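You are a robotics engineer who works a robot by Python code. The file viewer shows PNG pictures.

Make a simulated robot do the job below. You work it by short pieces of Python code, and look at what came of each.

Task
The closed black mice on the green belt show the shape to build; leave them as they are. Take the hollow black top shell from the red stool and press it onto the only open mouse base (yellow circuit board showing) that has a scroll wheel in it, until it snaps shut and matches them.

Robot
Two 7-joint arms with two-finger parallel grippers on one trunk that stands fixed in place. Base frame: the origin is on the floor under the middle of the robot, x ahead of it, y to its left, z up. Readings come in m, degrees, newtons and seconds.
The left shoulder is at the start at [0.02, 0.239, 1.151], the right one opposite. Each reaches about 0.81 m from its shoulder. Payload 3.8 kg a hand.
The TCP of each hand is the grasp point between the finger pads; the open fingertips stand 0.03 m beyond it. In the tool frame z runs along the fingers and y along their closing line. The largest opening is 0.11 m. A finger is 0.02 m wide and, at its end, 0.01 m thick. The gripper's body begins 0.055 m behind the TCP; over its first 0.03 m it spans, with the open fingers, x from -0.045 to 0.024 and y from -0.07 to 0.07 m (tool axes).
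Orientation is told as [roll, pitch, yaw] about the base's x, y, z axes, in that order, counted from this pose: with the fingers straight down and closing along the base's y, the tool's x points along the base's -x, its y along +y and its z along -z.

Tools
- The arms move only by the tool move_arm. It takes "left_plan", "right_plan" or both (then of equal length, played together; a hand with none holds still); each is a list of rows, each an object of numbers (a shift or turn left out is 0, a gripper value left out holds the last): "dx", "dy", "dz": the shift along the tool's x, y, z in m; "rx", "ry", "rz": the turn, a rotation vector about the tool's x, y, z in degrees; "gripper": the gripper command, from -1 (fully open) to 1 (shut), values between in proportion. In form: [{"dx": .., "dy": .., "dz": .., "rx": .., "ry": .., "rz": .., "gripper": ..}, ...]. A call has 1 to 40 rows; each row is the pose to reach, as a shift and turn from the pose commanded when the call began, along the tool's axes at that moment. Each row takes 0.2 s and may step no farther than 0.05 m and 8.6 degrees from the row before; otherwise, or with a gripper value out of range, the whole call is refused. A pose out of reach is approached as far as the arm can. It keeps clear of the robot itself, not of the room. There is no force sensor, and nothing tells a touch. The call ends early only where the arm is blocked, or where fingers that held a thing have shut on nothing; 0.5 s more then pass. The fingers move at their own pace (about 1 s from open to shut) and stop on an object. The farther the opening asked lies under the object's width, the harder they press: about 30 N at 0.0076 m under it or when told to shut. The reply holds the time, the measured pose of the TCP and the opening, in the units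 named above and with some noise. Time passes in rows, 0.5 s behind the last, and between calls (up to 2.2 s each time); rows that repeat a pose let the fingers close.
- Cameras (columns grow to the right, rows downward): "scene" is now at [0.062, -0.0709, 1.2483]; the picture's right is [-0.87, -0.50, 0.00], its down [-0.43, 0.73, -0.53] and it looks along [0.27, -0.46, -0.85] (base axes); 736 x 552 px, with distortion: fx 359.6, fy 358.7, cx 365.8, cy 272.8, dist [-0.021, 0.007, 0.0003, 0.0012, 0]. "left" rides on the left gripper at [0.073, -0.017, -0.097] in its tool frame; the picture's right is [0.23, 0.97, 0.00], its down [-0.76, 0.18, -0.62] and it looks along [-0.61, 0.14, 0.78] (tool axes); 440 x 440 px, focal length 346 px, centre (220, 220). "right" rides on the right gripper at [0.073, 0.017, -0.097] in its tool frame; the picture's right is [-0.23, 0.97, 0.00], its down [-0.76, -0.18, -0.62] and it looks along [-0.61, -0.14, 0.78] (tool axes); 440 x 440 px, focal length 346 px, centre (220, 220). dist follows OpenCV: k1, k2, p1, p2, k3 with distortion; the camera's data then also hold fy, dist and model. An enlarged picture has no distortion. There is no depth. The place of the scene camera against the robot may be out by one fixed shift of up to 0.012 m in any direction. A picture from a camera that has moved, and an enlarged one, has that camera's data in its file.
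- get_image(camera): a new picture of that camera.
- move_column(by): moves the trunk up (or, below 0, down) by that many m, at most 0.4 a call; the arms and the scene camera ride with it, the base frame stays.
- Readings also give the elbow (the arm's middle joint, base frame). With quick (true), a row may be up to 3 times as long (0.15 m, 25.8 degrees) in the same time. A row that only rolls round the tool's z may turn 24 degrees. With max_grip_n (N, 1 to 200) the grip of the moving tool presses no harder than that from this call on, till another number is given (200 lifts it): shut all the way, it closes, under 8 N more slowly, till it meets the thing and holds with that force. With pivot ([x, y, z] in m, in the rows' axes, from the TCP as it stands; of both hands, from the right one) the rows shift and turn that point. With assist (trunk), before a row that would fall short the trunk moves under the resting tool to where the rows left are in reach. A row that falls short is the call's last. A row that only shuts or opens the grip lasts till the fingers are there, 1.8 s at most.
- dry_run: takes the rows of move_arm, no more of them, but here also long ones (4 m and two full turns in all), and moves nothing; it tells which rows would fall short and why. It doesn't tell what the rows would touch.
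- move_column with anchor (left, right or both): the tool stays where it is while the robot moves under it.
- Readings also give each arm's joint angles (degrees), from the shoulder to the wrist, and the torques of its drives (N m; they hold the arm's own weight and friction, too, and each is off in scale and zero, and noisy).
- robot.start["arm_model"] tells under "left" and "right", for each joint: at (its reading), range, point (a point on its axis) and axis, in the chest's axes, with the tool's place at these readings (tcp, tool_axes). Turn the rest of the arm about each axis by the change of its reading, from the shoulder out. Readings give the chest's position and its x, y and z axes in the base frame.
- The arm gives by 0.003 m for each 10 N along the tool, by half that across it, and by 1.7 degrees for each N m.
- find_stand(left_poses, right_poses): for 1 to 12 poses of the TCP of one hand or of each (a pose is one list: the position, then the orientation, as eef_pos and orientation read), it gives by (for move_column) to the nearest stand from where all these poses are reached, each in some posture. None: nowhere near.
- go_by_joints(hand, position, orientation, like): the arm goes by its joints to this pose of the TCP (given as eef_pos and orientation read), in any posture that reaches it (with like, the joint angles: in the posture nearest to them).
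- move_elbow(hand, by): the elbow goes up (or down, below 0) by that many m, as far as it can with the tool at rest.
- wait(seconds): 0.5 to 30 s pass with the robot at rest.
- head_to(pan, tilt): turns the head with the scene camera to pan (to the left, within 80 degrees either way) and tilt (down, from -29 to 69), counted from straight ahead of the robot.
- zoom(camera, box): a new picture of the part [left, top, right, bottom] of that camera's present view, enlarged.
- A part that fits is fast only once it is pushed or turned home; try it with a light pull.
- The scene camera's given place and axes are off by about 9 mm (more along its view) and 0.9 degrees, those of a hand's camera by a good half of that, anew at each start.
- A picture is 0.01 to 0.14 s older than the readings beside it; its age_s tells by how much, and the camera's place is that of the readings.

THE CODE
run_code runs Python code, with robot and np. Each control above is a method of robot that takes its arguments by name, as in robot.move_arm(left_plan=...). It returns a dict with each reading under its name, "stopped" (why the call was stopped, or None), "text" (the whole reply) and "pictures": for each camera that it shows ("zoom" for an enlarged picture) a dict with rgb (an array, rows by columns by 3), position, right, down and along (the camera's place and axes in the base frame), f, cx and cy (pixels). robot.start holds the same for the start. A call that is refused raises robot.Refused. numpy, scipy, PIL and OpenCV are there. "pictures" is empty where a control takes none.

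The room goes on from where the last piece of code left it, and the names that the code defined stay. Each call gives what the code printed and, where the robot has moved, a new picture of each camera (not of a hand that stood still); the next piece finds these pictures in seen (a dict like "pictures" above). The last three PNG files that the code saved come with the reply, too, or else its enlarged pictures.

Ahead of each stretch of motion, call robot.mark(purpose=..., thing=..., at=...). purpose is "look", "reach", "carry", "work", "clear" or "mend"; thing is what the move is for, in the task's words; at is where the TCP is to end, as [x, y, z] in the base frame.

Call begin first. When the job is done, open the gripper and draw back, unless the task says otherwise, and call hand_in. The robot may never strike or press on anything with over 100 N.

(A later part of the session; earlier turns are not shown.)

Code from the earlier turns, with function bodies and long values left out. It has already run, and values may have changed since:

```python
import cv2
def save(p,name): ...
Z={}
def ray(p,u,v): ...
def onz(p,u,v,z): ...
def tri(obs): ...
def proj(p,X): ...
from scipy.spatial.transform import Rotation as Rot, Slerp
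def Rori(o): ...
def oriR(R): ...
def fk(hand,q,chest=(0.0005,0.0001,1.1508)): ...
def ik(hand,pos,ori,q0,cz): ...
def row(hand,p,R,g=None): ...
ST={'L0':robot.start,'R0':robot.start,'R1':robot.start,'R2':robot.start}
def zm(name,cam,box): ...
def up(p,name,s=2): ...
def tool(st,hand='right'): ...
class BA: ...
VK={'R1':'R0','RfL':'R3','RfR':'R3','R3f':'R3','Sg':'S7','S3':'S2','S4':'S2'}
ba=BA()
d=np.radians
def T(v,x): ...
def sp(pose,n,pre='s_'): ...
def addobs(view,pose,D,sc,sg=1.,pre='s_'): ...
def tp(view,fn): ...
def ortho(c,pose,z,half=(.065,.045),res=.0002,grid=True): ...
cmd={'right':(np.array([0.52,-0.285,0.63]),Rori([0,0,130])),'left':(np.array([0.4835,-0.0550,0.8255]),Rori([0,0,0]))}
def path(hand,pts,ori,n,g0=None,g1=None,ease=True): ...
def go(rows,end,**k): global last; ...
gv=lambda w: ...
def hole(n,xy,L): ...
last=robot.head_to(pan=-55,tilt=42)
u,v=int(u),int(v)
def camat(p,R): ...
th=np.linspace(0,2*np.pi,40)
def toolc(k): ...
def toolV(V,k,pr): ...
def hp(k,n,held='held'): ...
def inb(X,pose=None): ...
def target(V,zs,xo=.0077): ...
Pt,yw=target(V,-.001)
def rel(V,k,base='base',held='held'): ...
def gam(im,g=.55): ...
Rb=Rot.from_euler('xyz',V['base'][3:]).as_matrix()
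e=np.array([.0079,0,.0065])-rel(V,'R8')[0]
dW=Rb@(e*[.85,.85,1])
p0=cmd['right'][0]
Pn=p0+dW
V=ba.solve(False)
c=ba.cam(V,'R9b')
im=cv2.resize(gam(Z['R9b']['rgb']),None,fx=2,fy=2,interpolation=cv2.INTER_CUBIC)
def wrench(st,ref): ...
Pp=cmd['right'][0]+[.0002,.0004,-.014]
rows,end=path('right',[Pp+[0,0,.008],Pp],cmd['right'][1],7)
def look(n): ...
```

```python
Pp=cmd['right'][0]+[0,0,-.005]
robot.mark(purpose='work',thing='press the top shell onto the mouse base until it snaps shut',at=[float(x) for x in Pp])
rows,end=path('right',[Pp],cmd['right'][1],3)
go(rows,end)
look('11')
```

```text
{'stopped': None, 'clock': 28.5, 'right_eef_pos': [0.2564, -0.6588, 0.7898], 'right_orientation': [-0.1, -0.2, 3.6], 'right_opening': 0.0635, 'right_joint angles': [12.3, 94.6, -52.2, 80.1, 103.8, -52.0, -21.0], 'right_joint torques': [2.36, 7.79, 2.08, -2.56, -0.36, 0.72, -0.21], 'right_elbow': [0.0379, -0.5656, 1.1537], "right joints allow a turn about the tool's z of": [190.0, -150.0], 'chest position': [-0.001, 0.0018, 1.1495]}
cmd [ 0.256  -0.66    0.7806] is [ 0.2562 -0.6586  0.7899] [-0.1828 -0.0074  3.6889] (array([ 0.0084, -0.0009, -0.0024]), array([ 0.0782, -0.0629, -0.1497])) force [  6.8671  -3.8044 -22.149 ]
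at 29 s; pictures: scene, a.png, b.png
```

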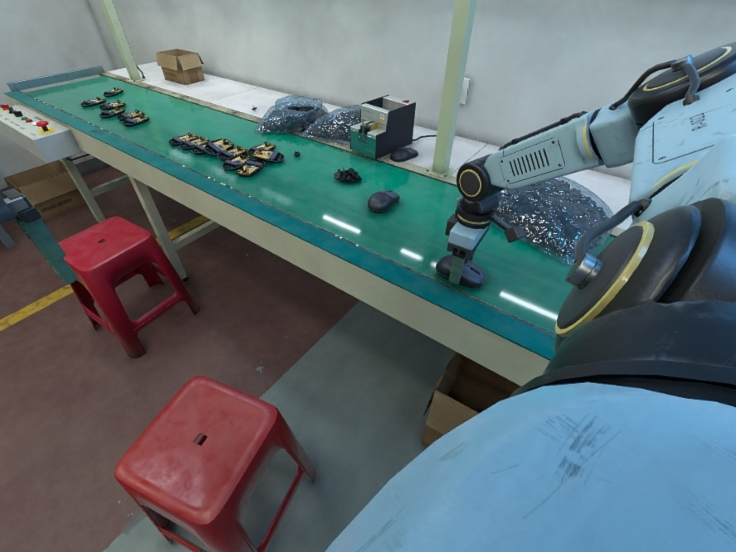

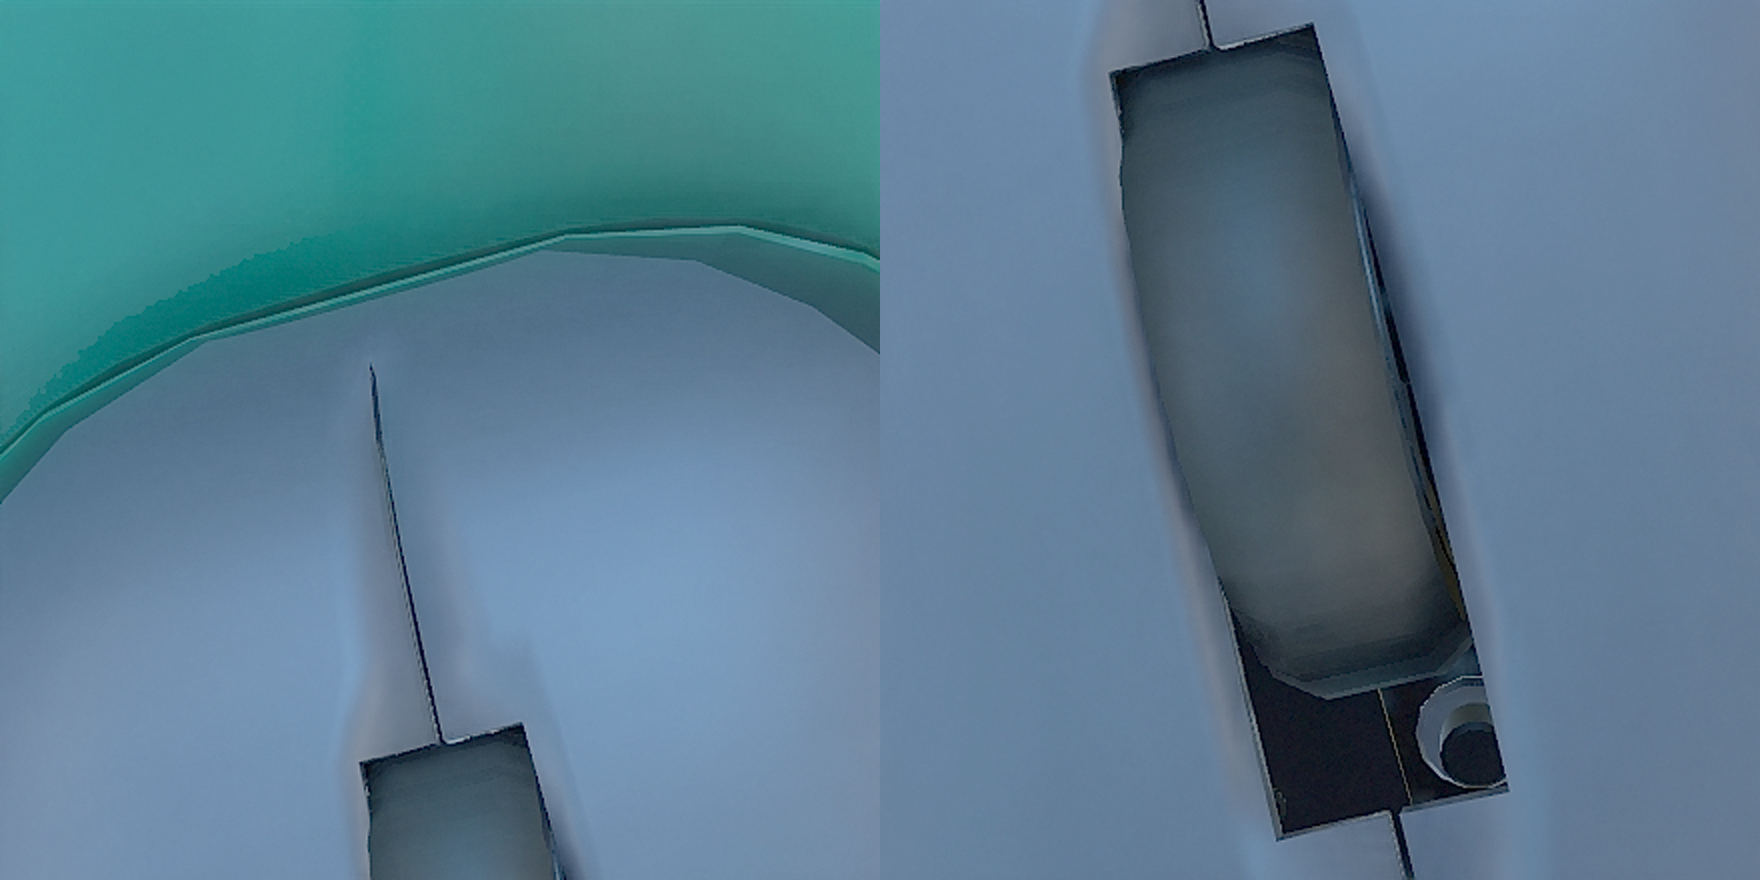

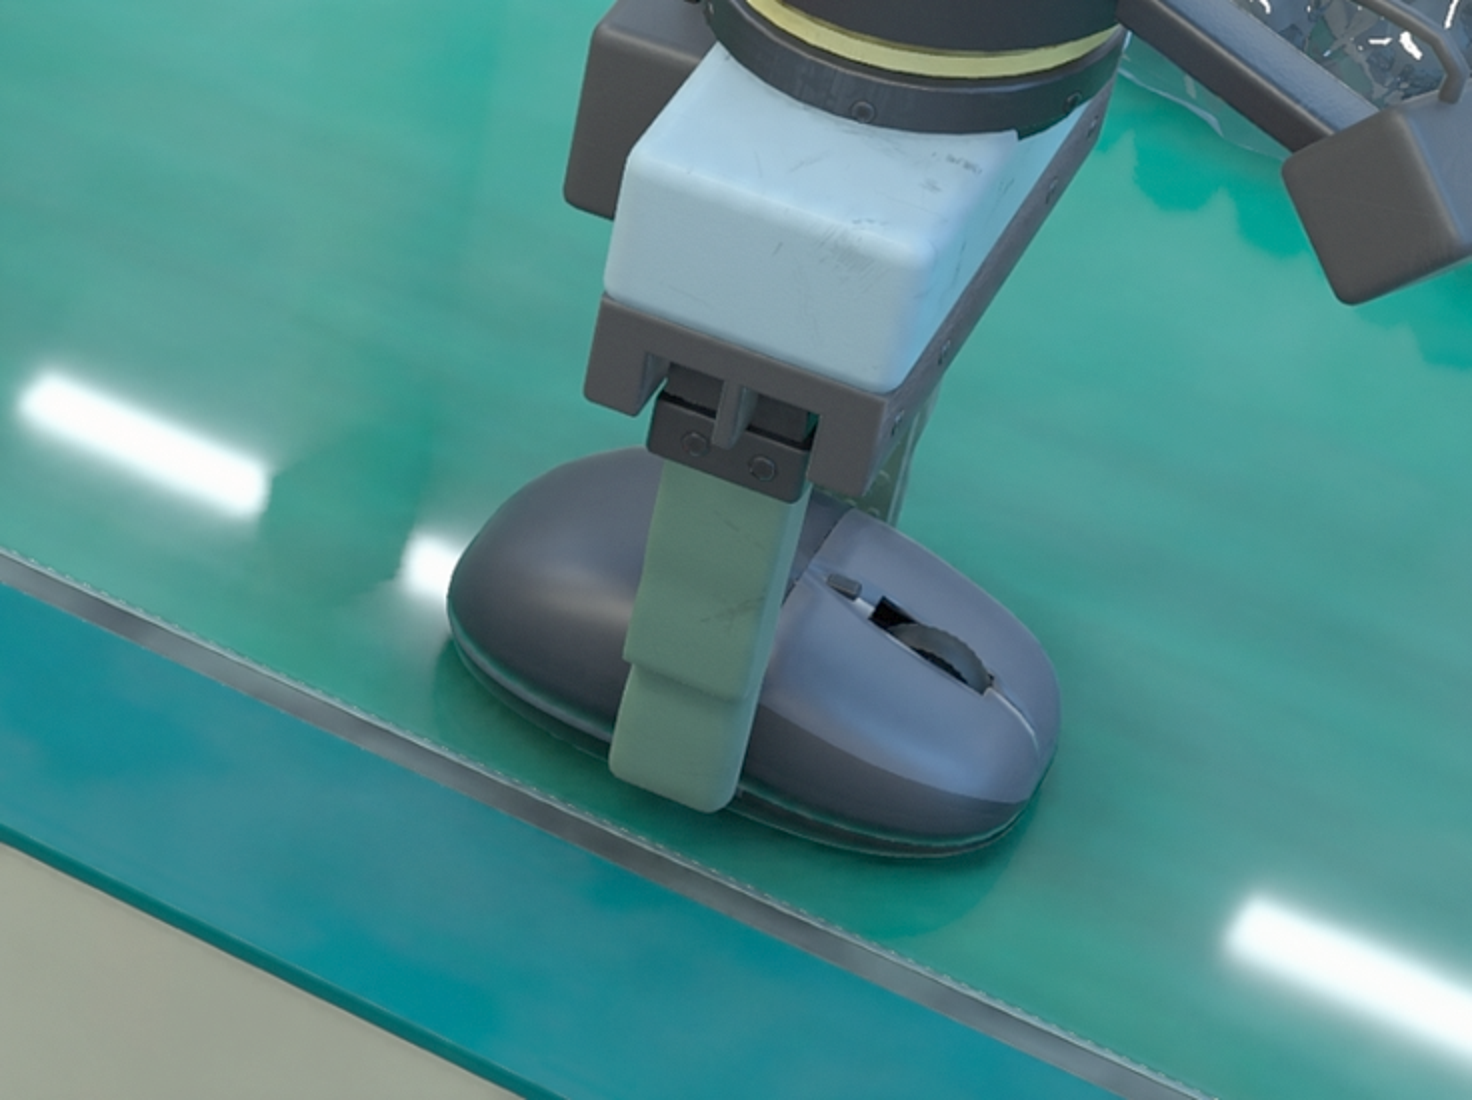

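```python
Pp=np.array([0.2561,-0.6593,0.799])
robot.mark(purpose='work',thing='light pull on the top shell to check that it has snapped shut',at=[float(x) for x in Pp])
rows,end=path('right',[Pp],cmd['right'][1],5)
go(rows,end)
look('12')
```

```text
{'stopped': None, 'clock': 29.8, 'right_eef_pos': [0.2563, -0.6573, 0.7989], 'right_orientation': [0.0, 0.3, 3.7], 'right_opening': 0.0635, 'right_joint angles': [12.5, 96.3, -52.1, 81.9, 104.2, -52.5, -20.2], 'right_joint torques': [5.25, 16.01, 5.13, -2.96, -0.01, -0.07, -0.23], 'right_elbow': [0.0368, -0.5621, 1.1672], "right joints allow a turn about the tool's z of": [190.0, -150.0], 'chest position': [-0.0003, -0.0006, 1.1501]}
cmd [ 0.2561 -0.6593  0.799 ] is [ 0.257  -0.6589  0.7996] [-0.0367  0.228   3.8089] (array([ 0.0077, -0.0006,  0.0073]), array([-0.0664, -0.2992, -0.0295])) force [ 1.2132 -0.4597 -0.4913]
at 30 s; pictures: scene, right, a.png, b.png
```

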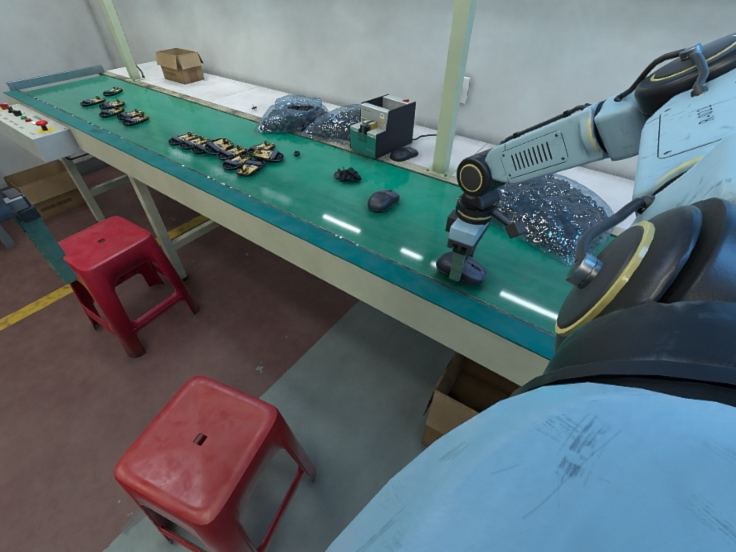

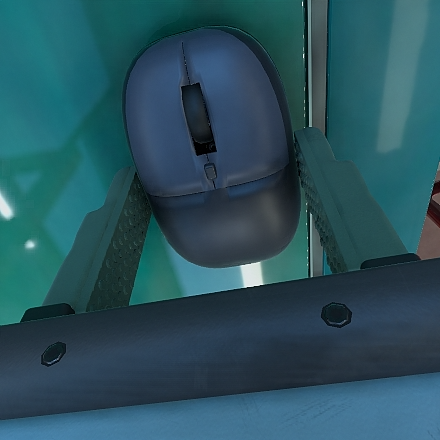

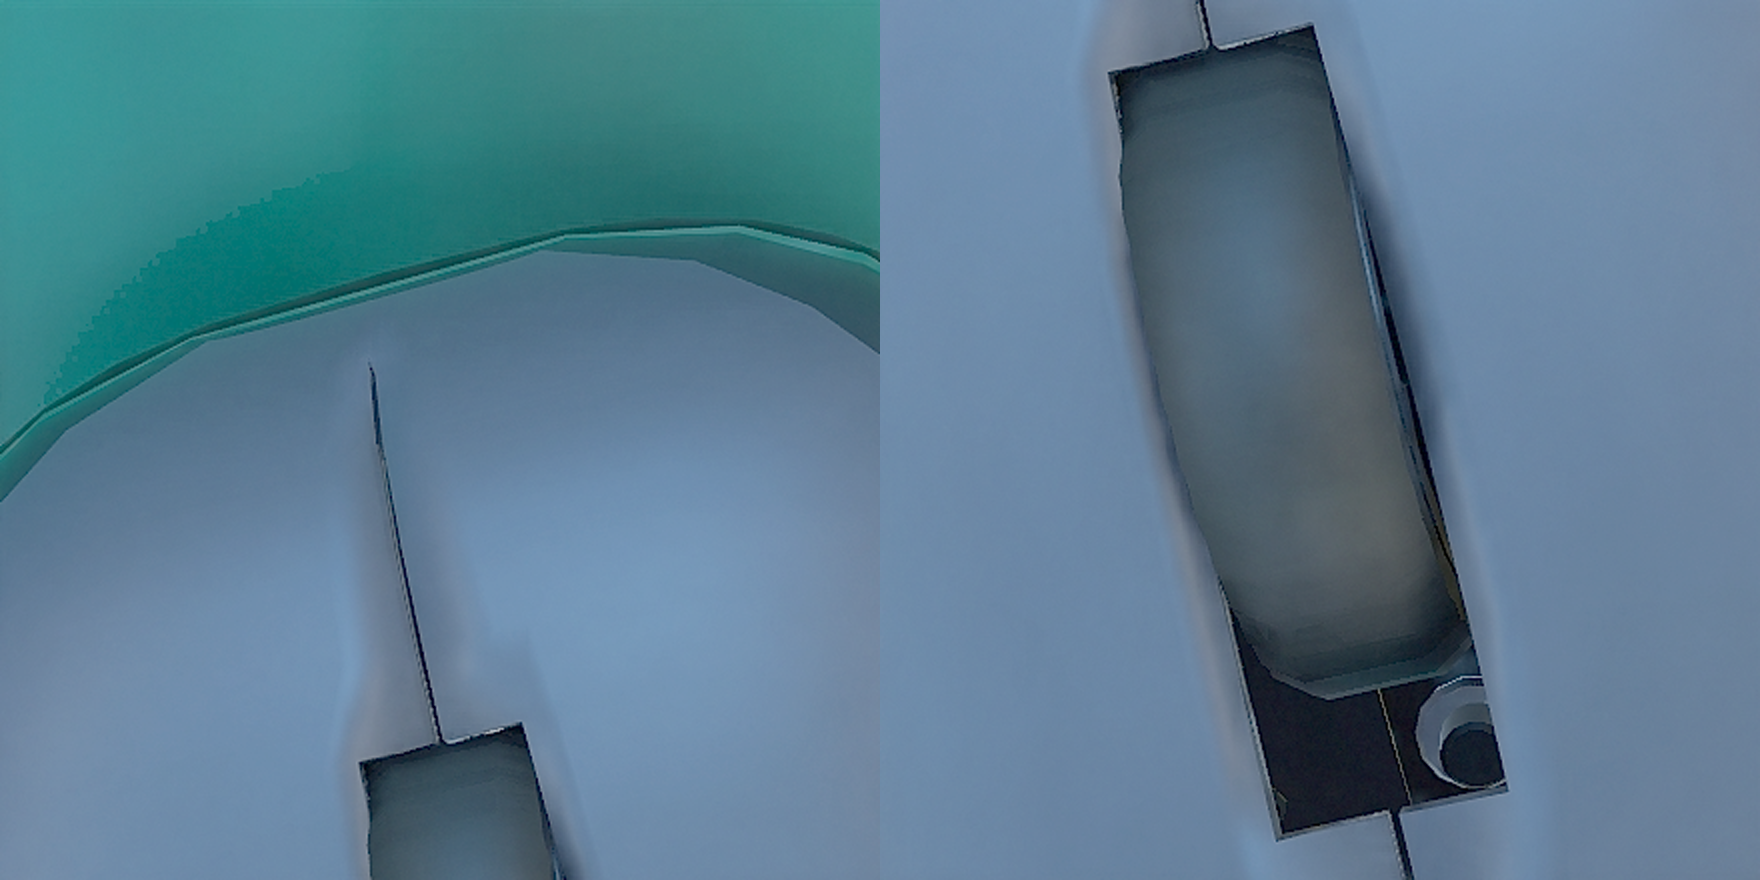

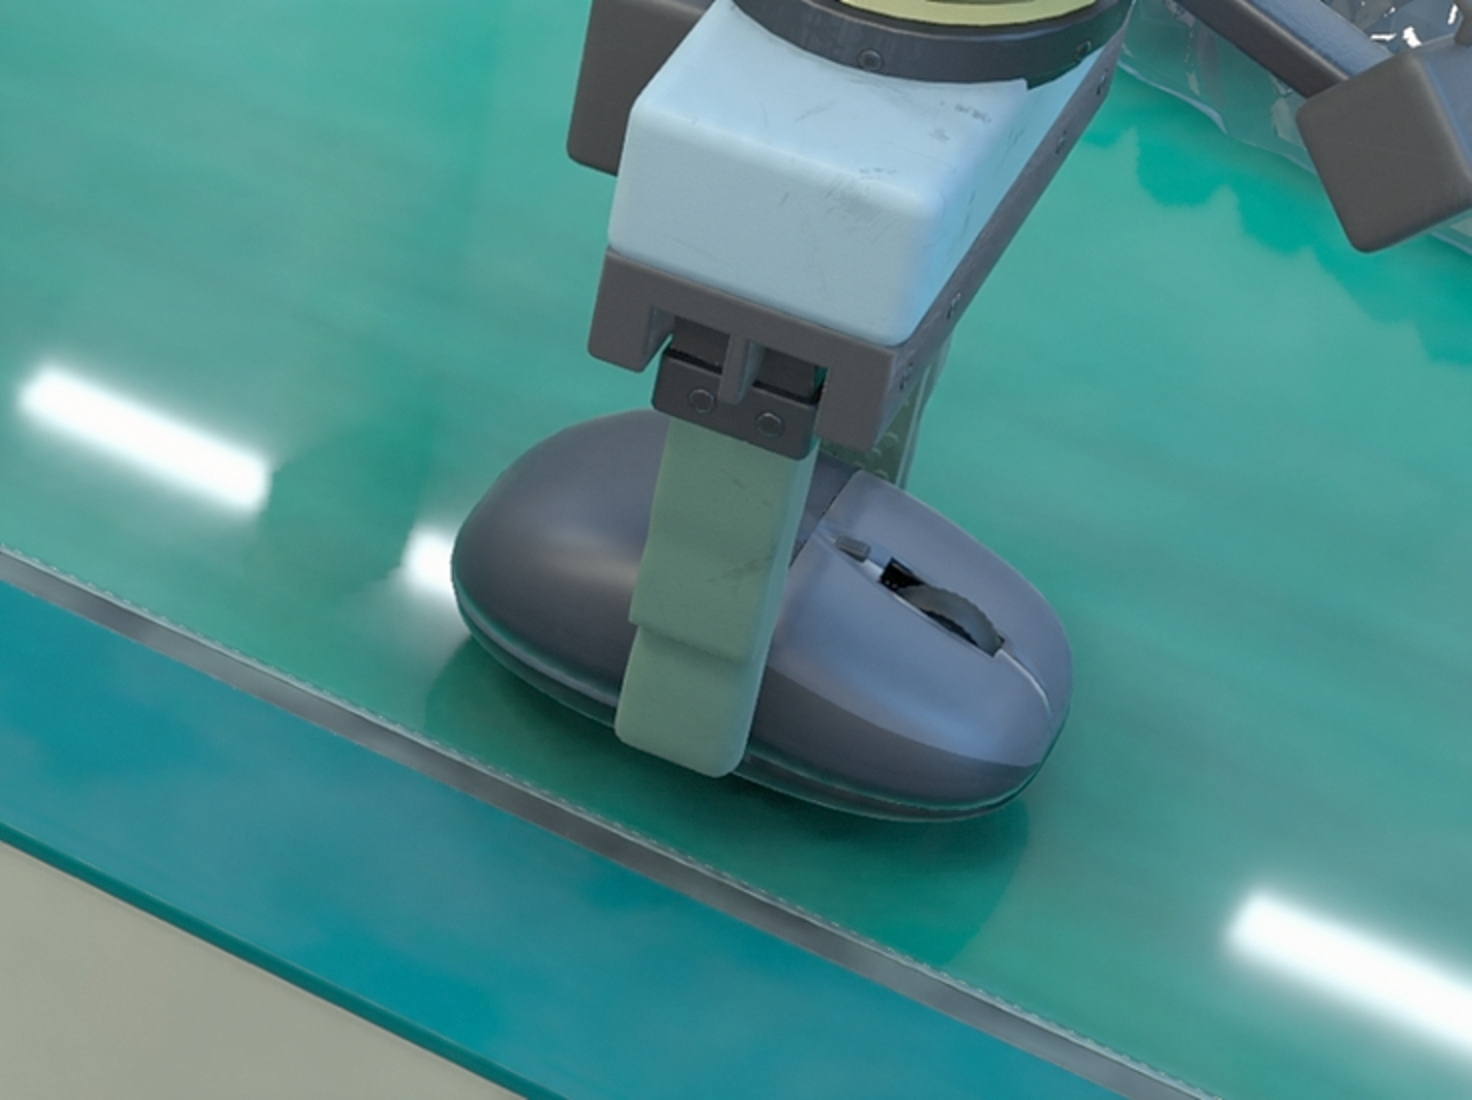

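```python
Pp=np.array([0.256,-0.6598,0.7893])
robot.mark(purpose='carry',thing='set the closed mouse back on the green belt',at=[float(x) for x in Pp])
rows,end=path('right',[Pp],cmd['right'][1],4)
go(rows,end);print(wrench(last,ST['R9']))
Pc=np.array([0.235,-0.655,0.92])
robot.mark(purpose='clear',thing='closed mouse',at=[float(x) for x in Pc])
rows,end=path('right',[Pp+[0,0,.06],Pp+[0,0,.10],Pc],cmd['right'][1],7,-1,-1)
rows=[dict(gripper=-1.0)]+rows
go(rows,end)
zm('S20','scene',[u-60,v-52,u+60,v+38]);zm('S21','scene',[323,156,443,246]);zm('R20','right',[120,0,290,170])
up(gam(Z['S20']['rgb'],.7),'a.png');up(gam(Z['S21']['rgb'],.7),'b.png');up(gam(Z['R20']['rgb'],.7),'c.png')
```

```text
{'stopped': None, 'clock': 31.0, 'right_eef_pos': [0.255, -0.6599, 0.7902], 'right_orientation': [0.1, 0.2, 3.8], 'right_opening': 0.0635, 'right_joint angles': [12.3, 95.0, -52.3, 80.7, 103.9, -51.9, -20.8], 'right_joint torques': [5.32, 14.6, 4.97, -3.52, -0.15, 0.25, -0.17], 'right_elbow': [0.0378, -0.5613, 1.158], "right joints allow a turn about the tool's z of": [190.0, -150.0], 'chest position': [-0.0005, -0.0003, 1.1501]}
[ 3.9379 -2.6539 -5.2267]
{'stopped': None, 'clock': 33.8, 'right_eef_pos': [0.2349, -0.6554, 0.9189], 'right_orientation': [0.0, 0.0, 3.7], 'right_opening': 0.1102, 'right_joint angles': [18.9, 114.0, -54.5, 93.1, 115.1, -57.6, -23.4], 'right_joint torques': [4.18, 15.14, 4.84, -3.67, 0.05, 0.07, -0.17], 'right_elbow': [0.0024, -0.5414, 1.2601], "right joints allow a turn about the tool's z of": [220.0, -150.0], 'chest position': [-0.0002, -0.0007, 1.1501]}
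at 34 s; pictures: scene, right, a.png, b.png, c.png
```

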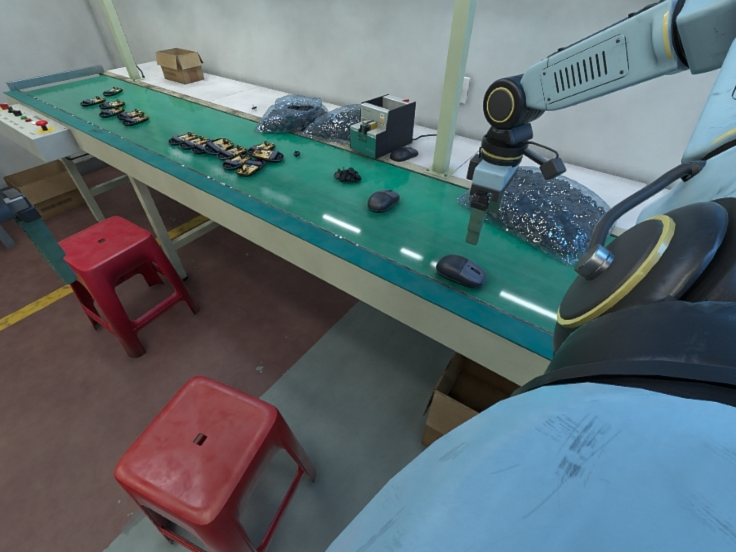

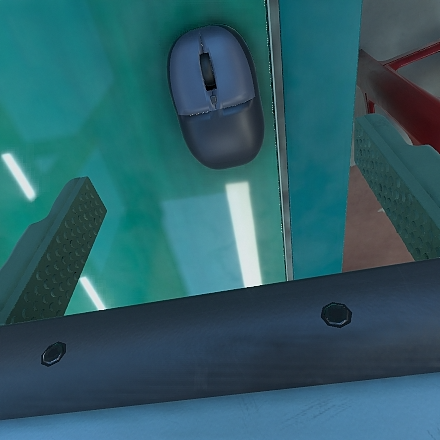

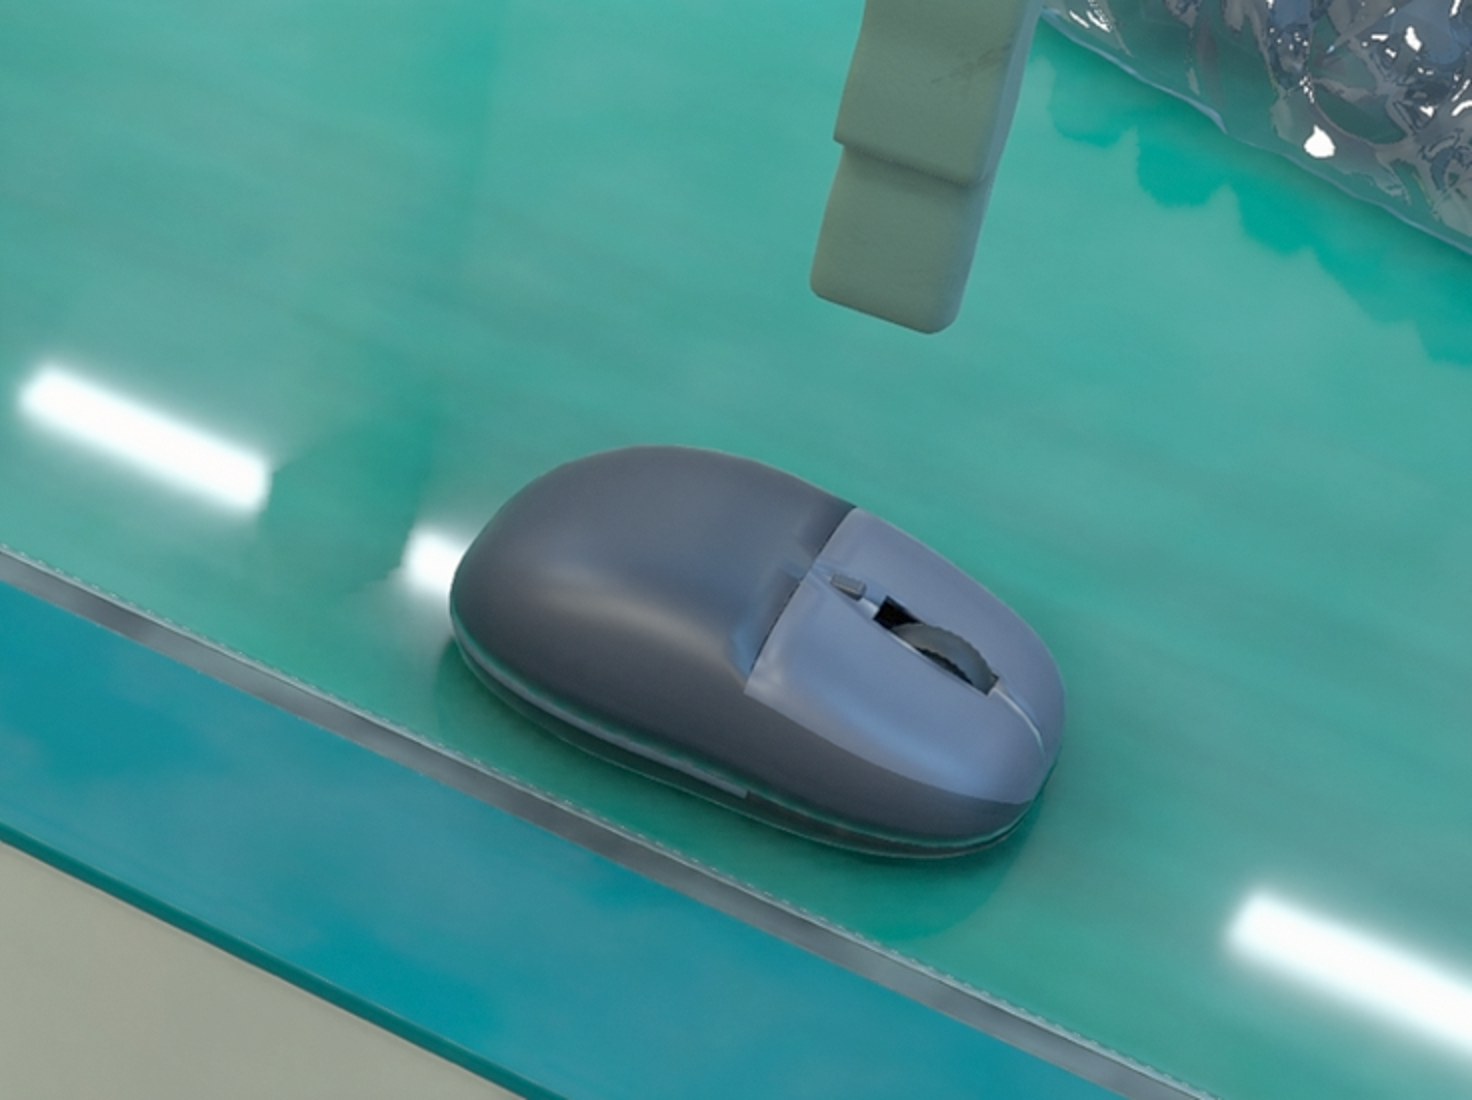

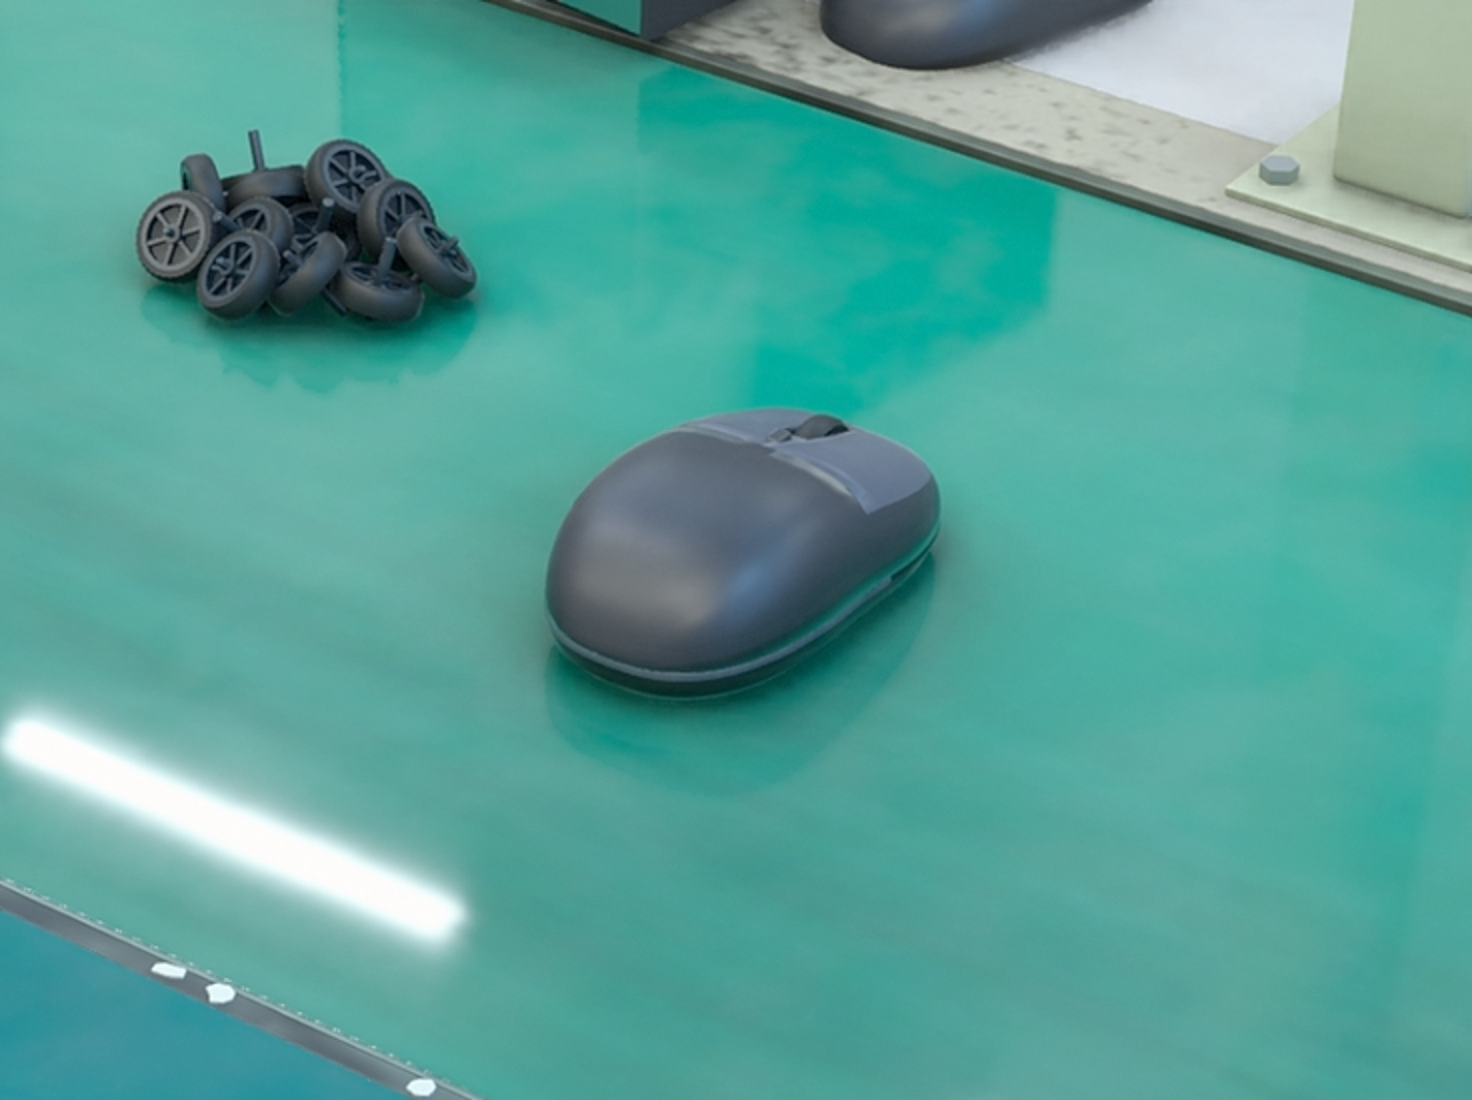

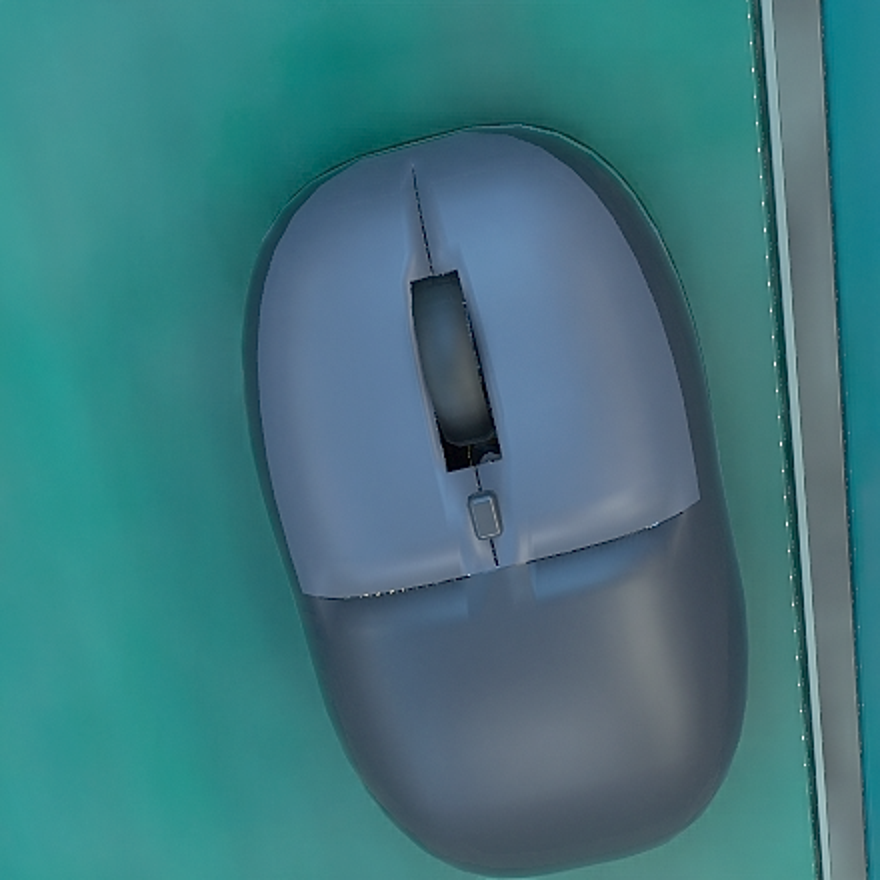

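Request:
hand_in()

```text
Handed in.
```

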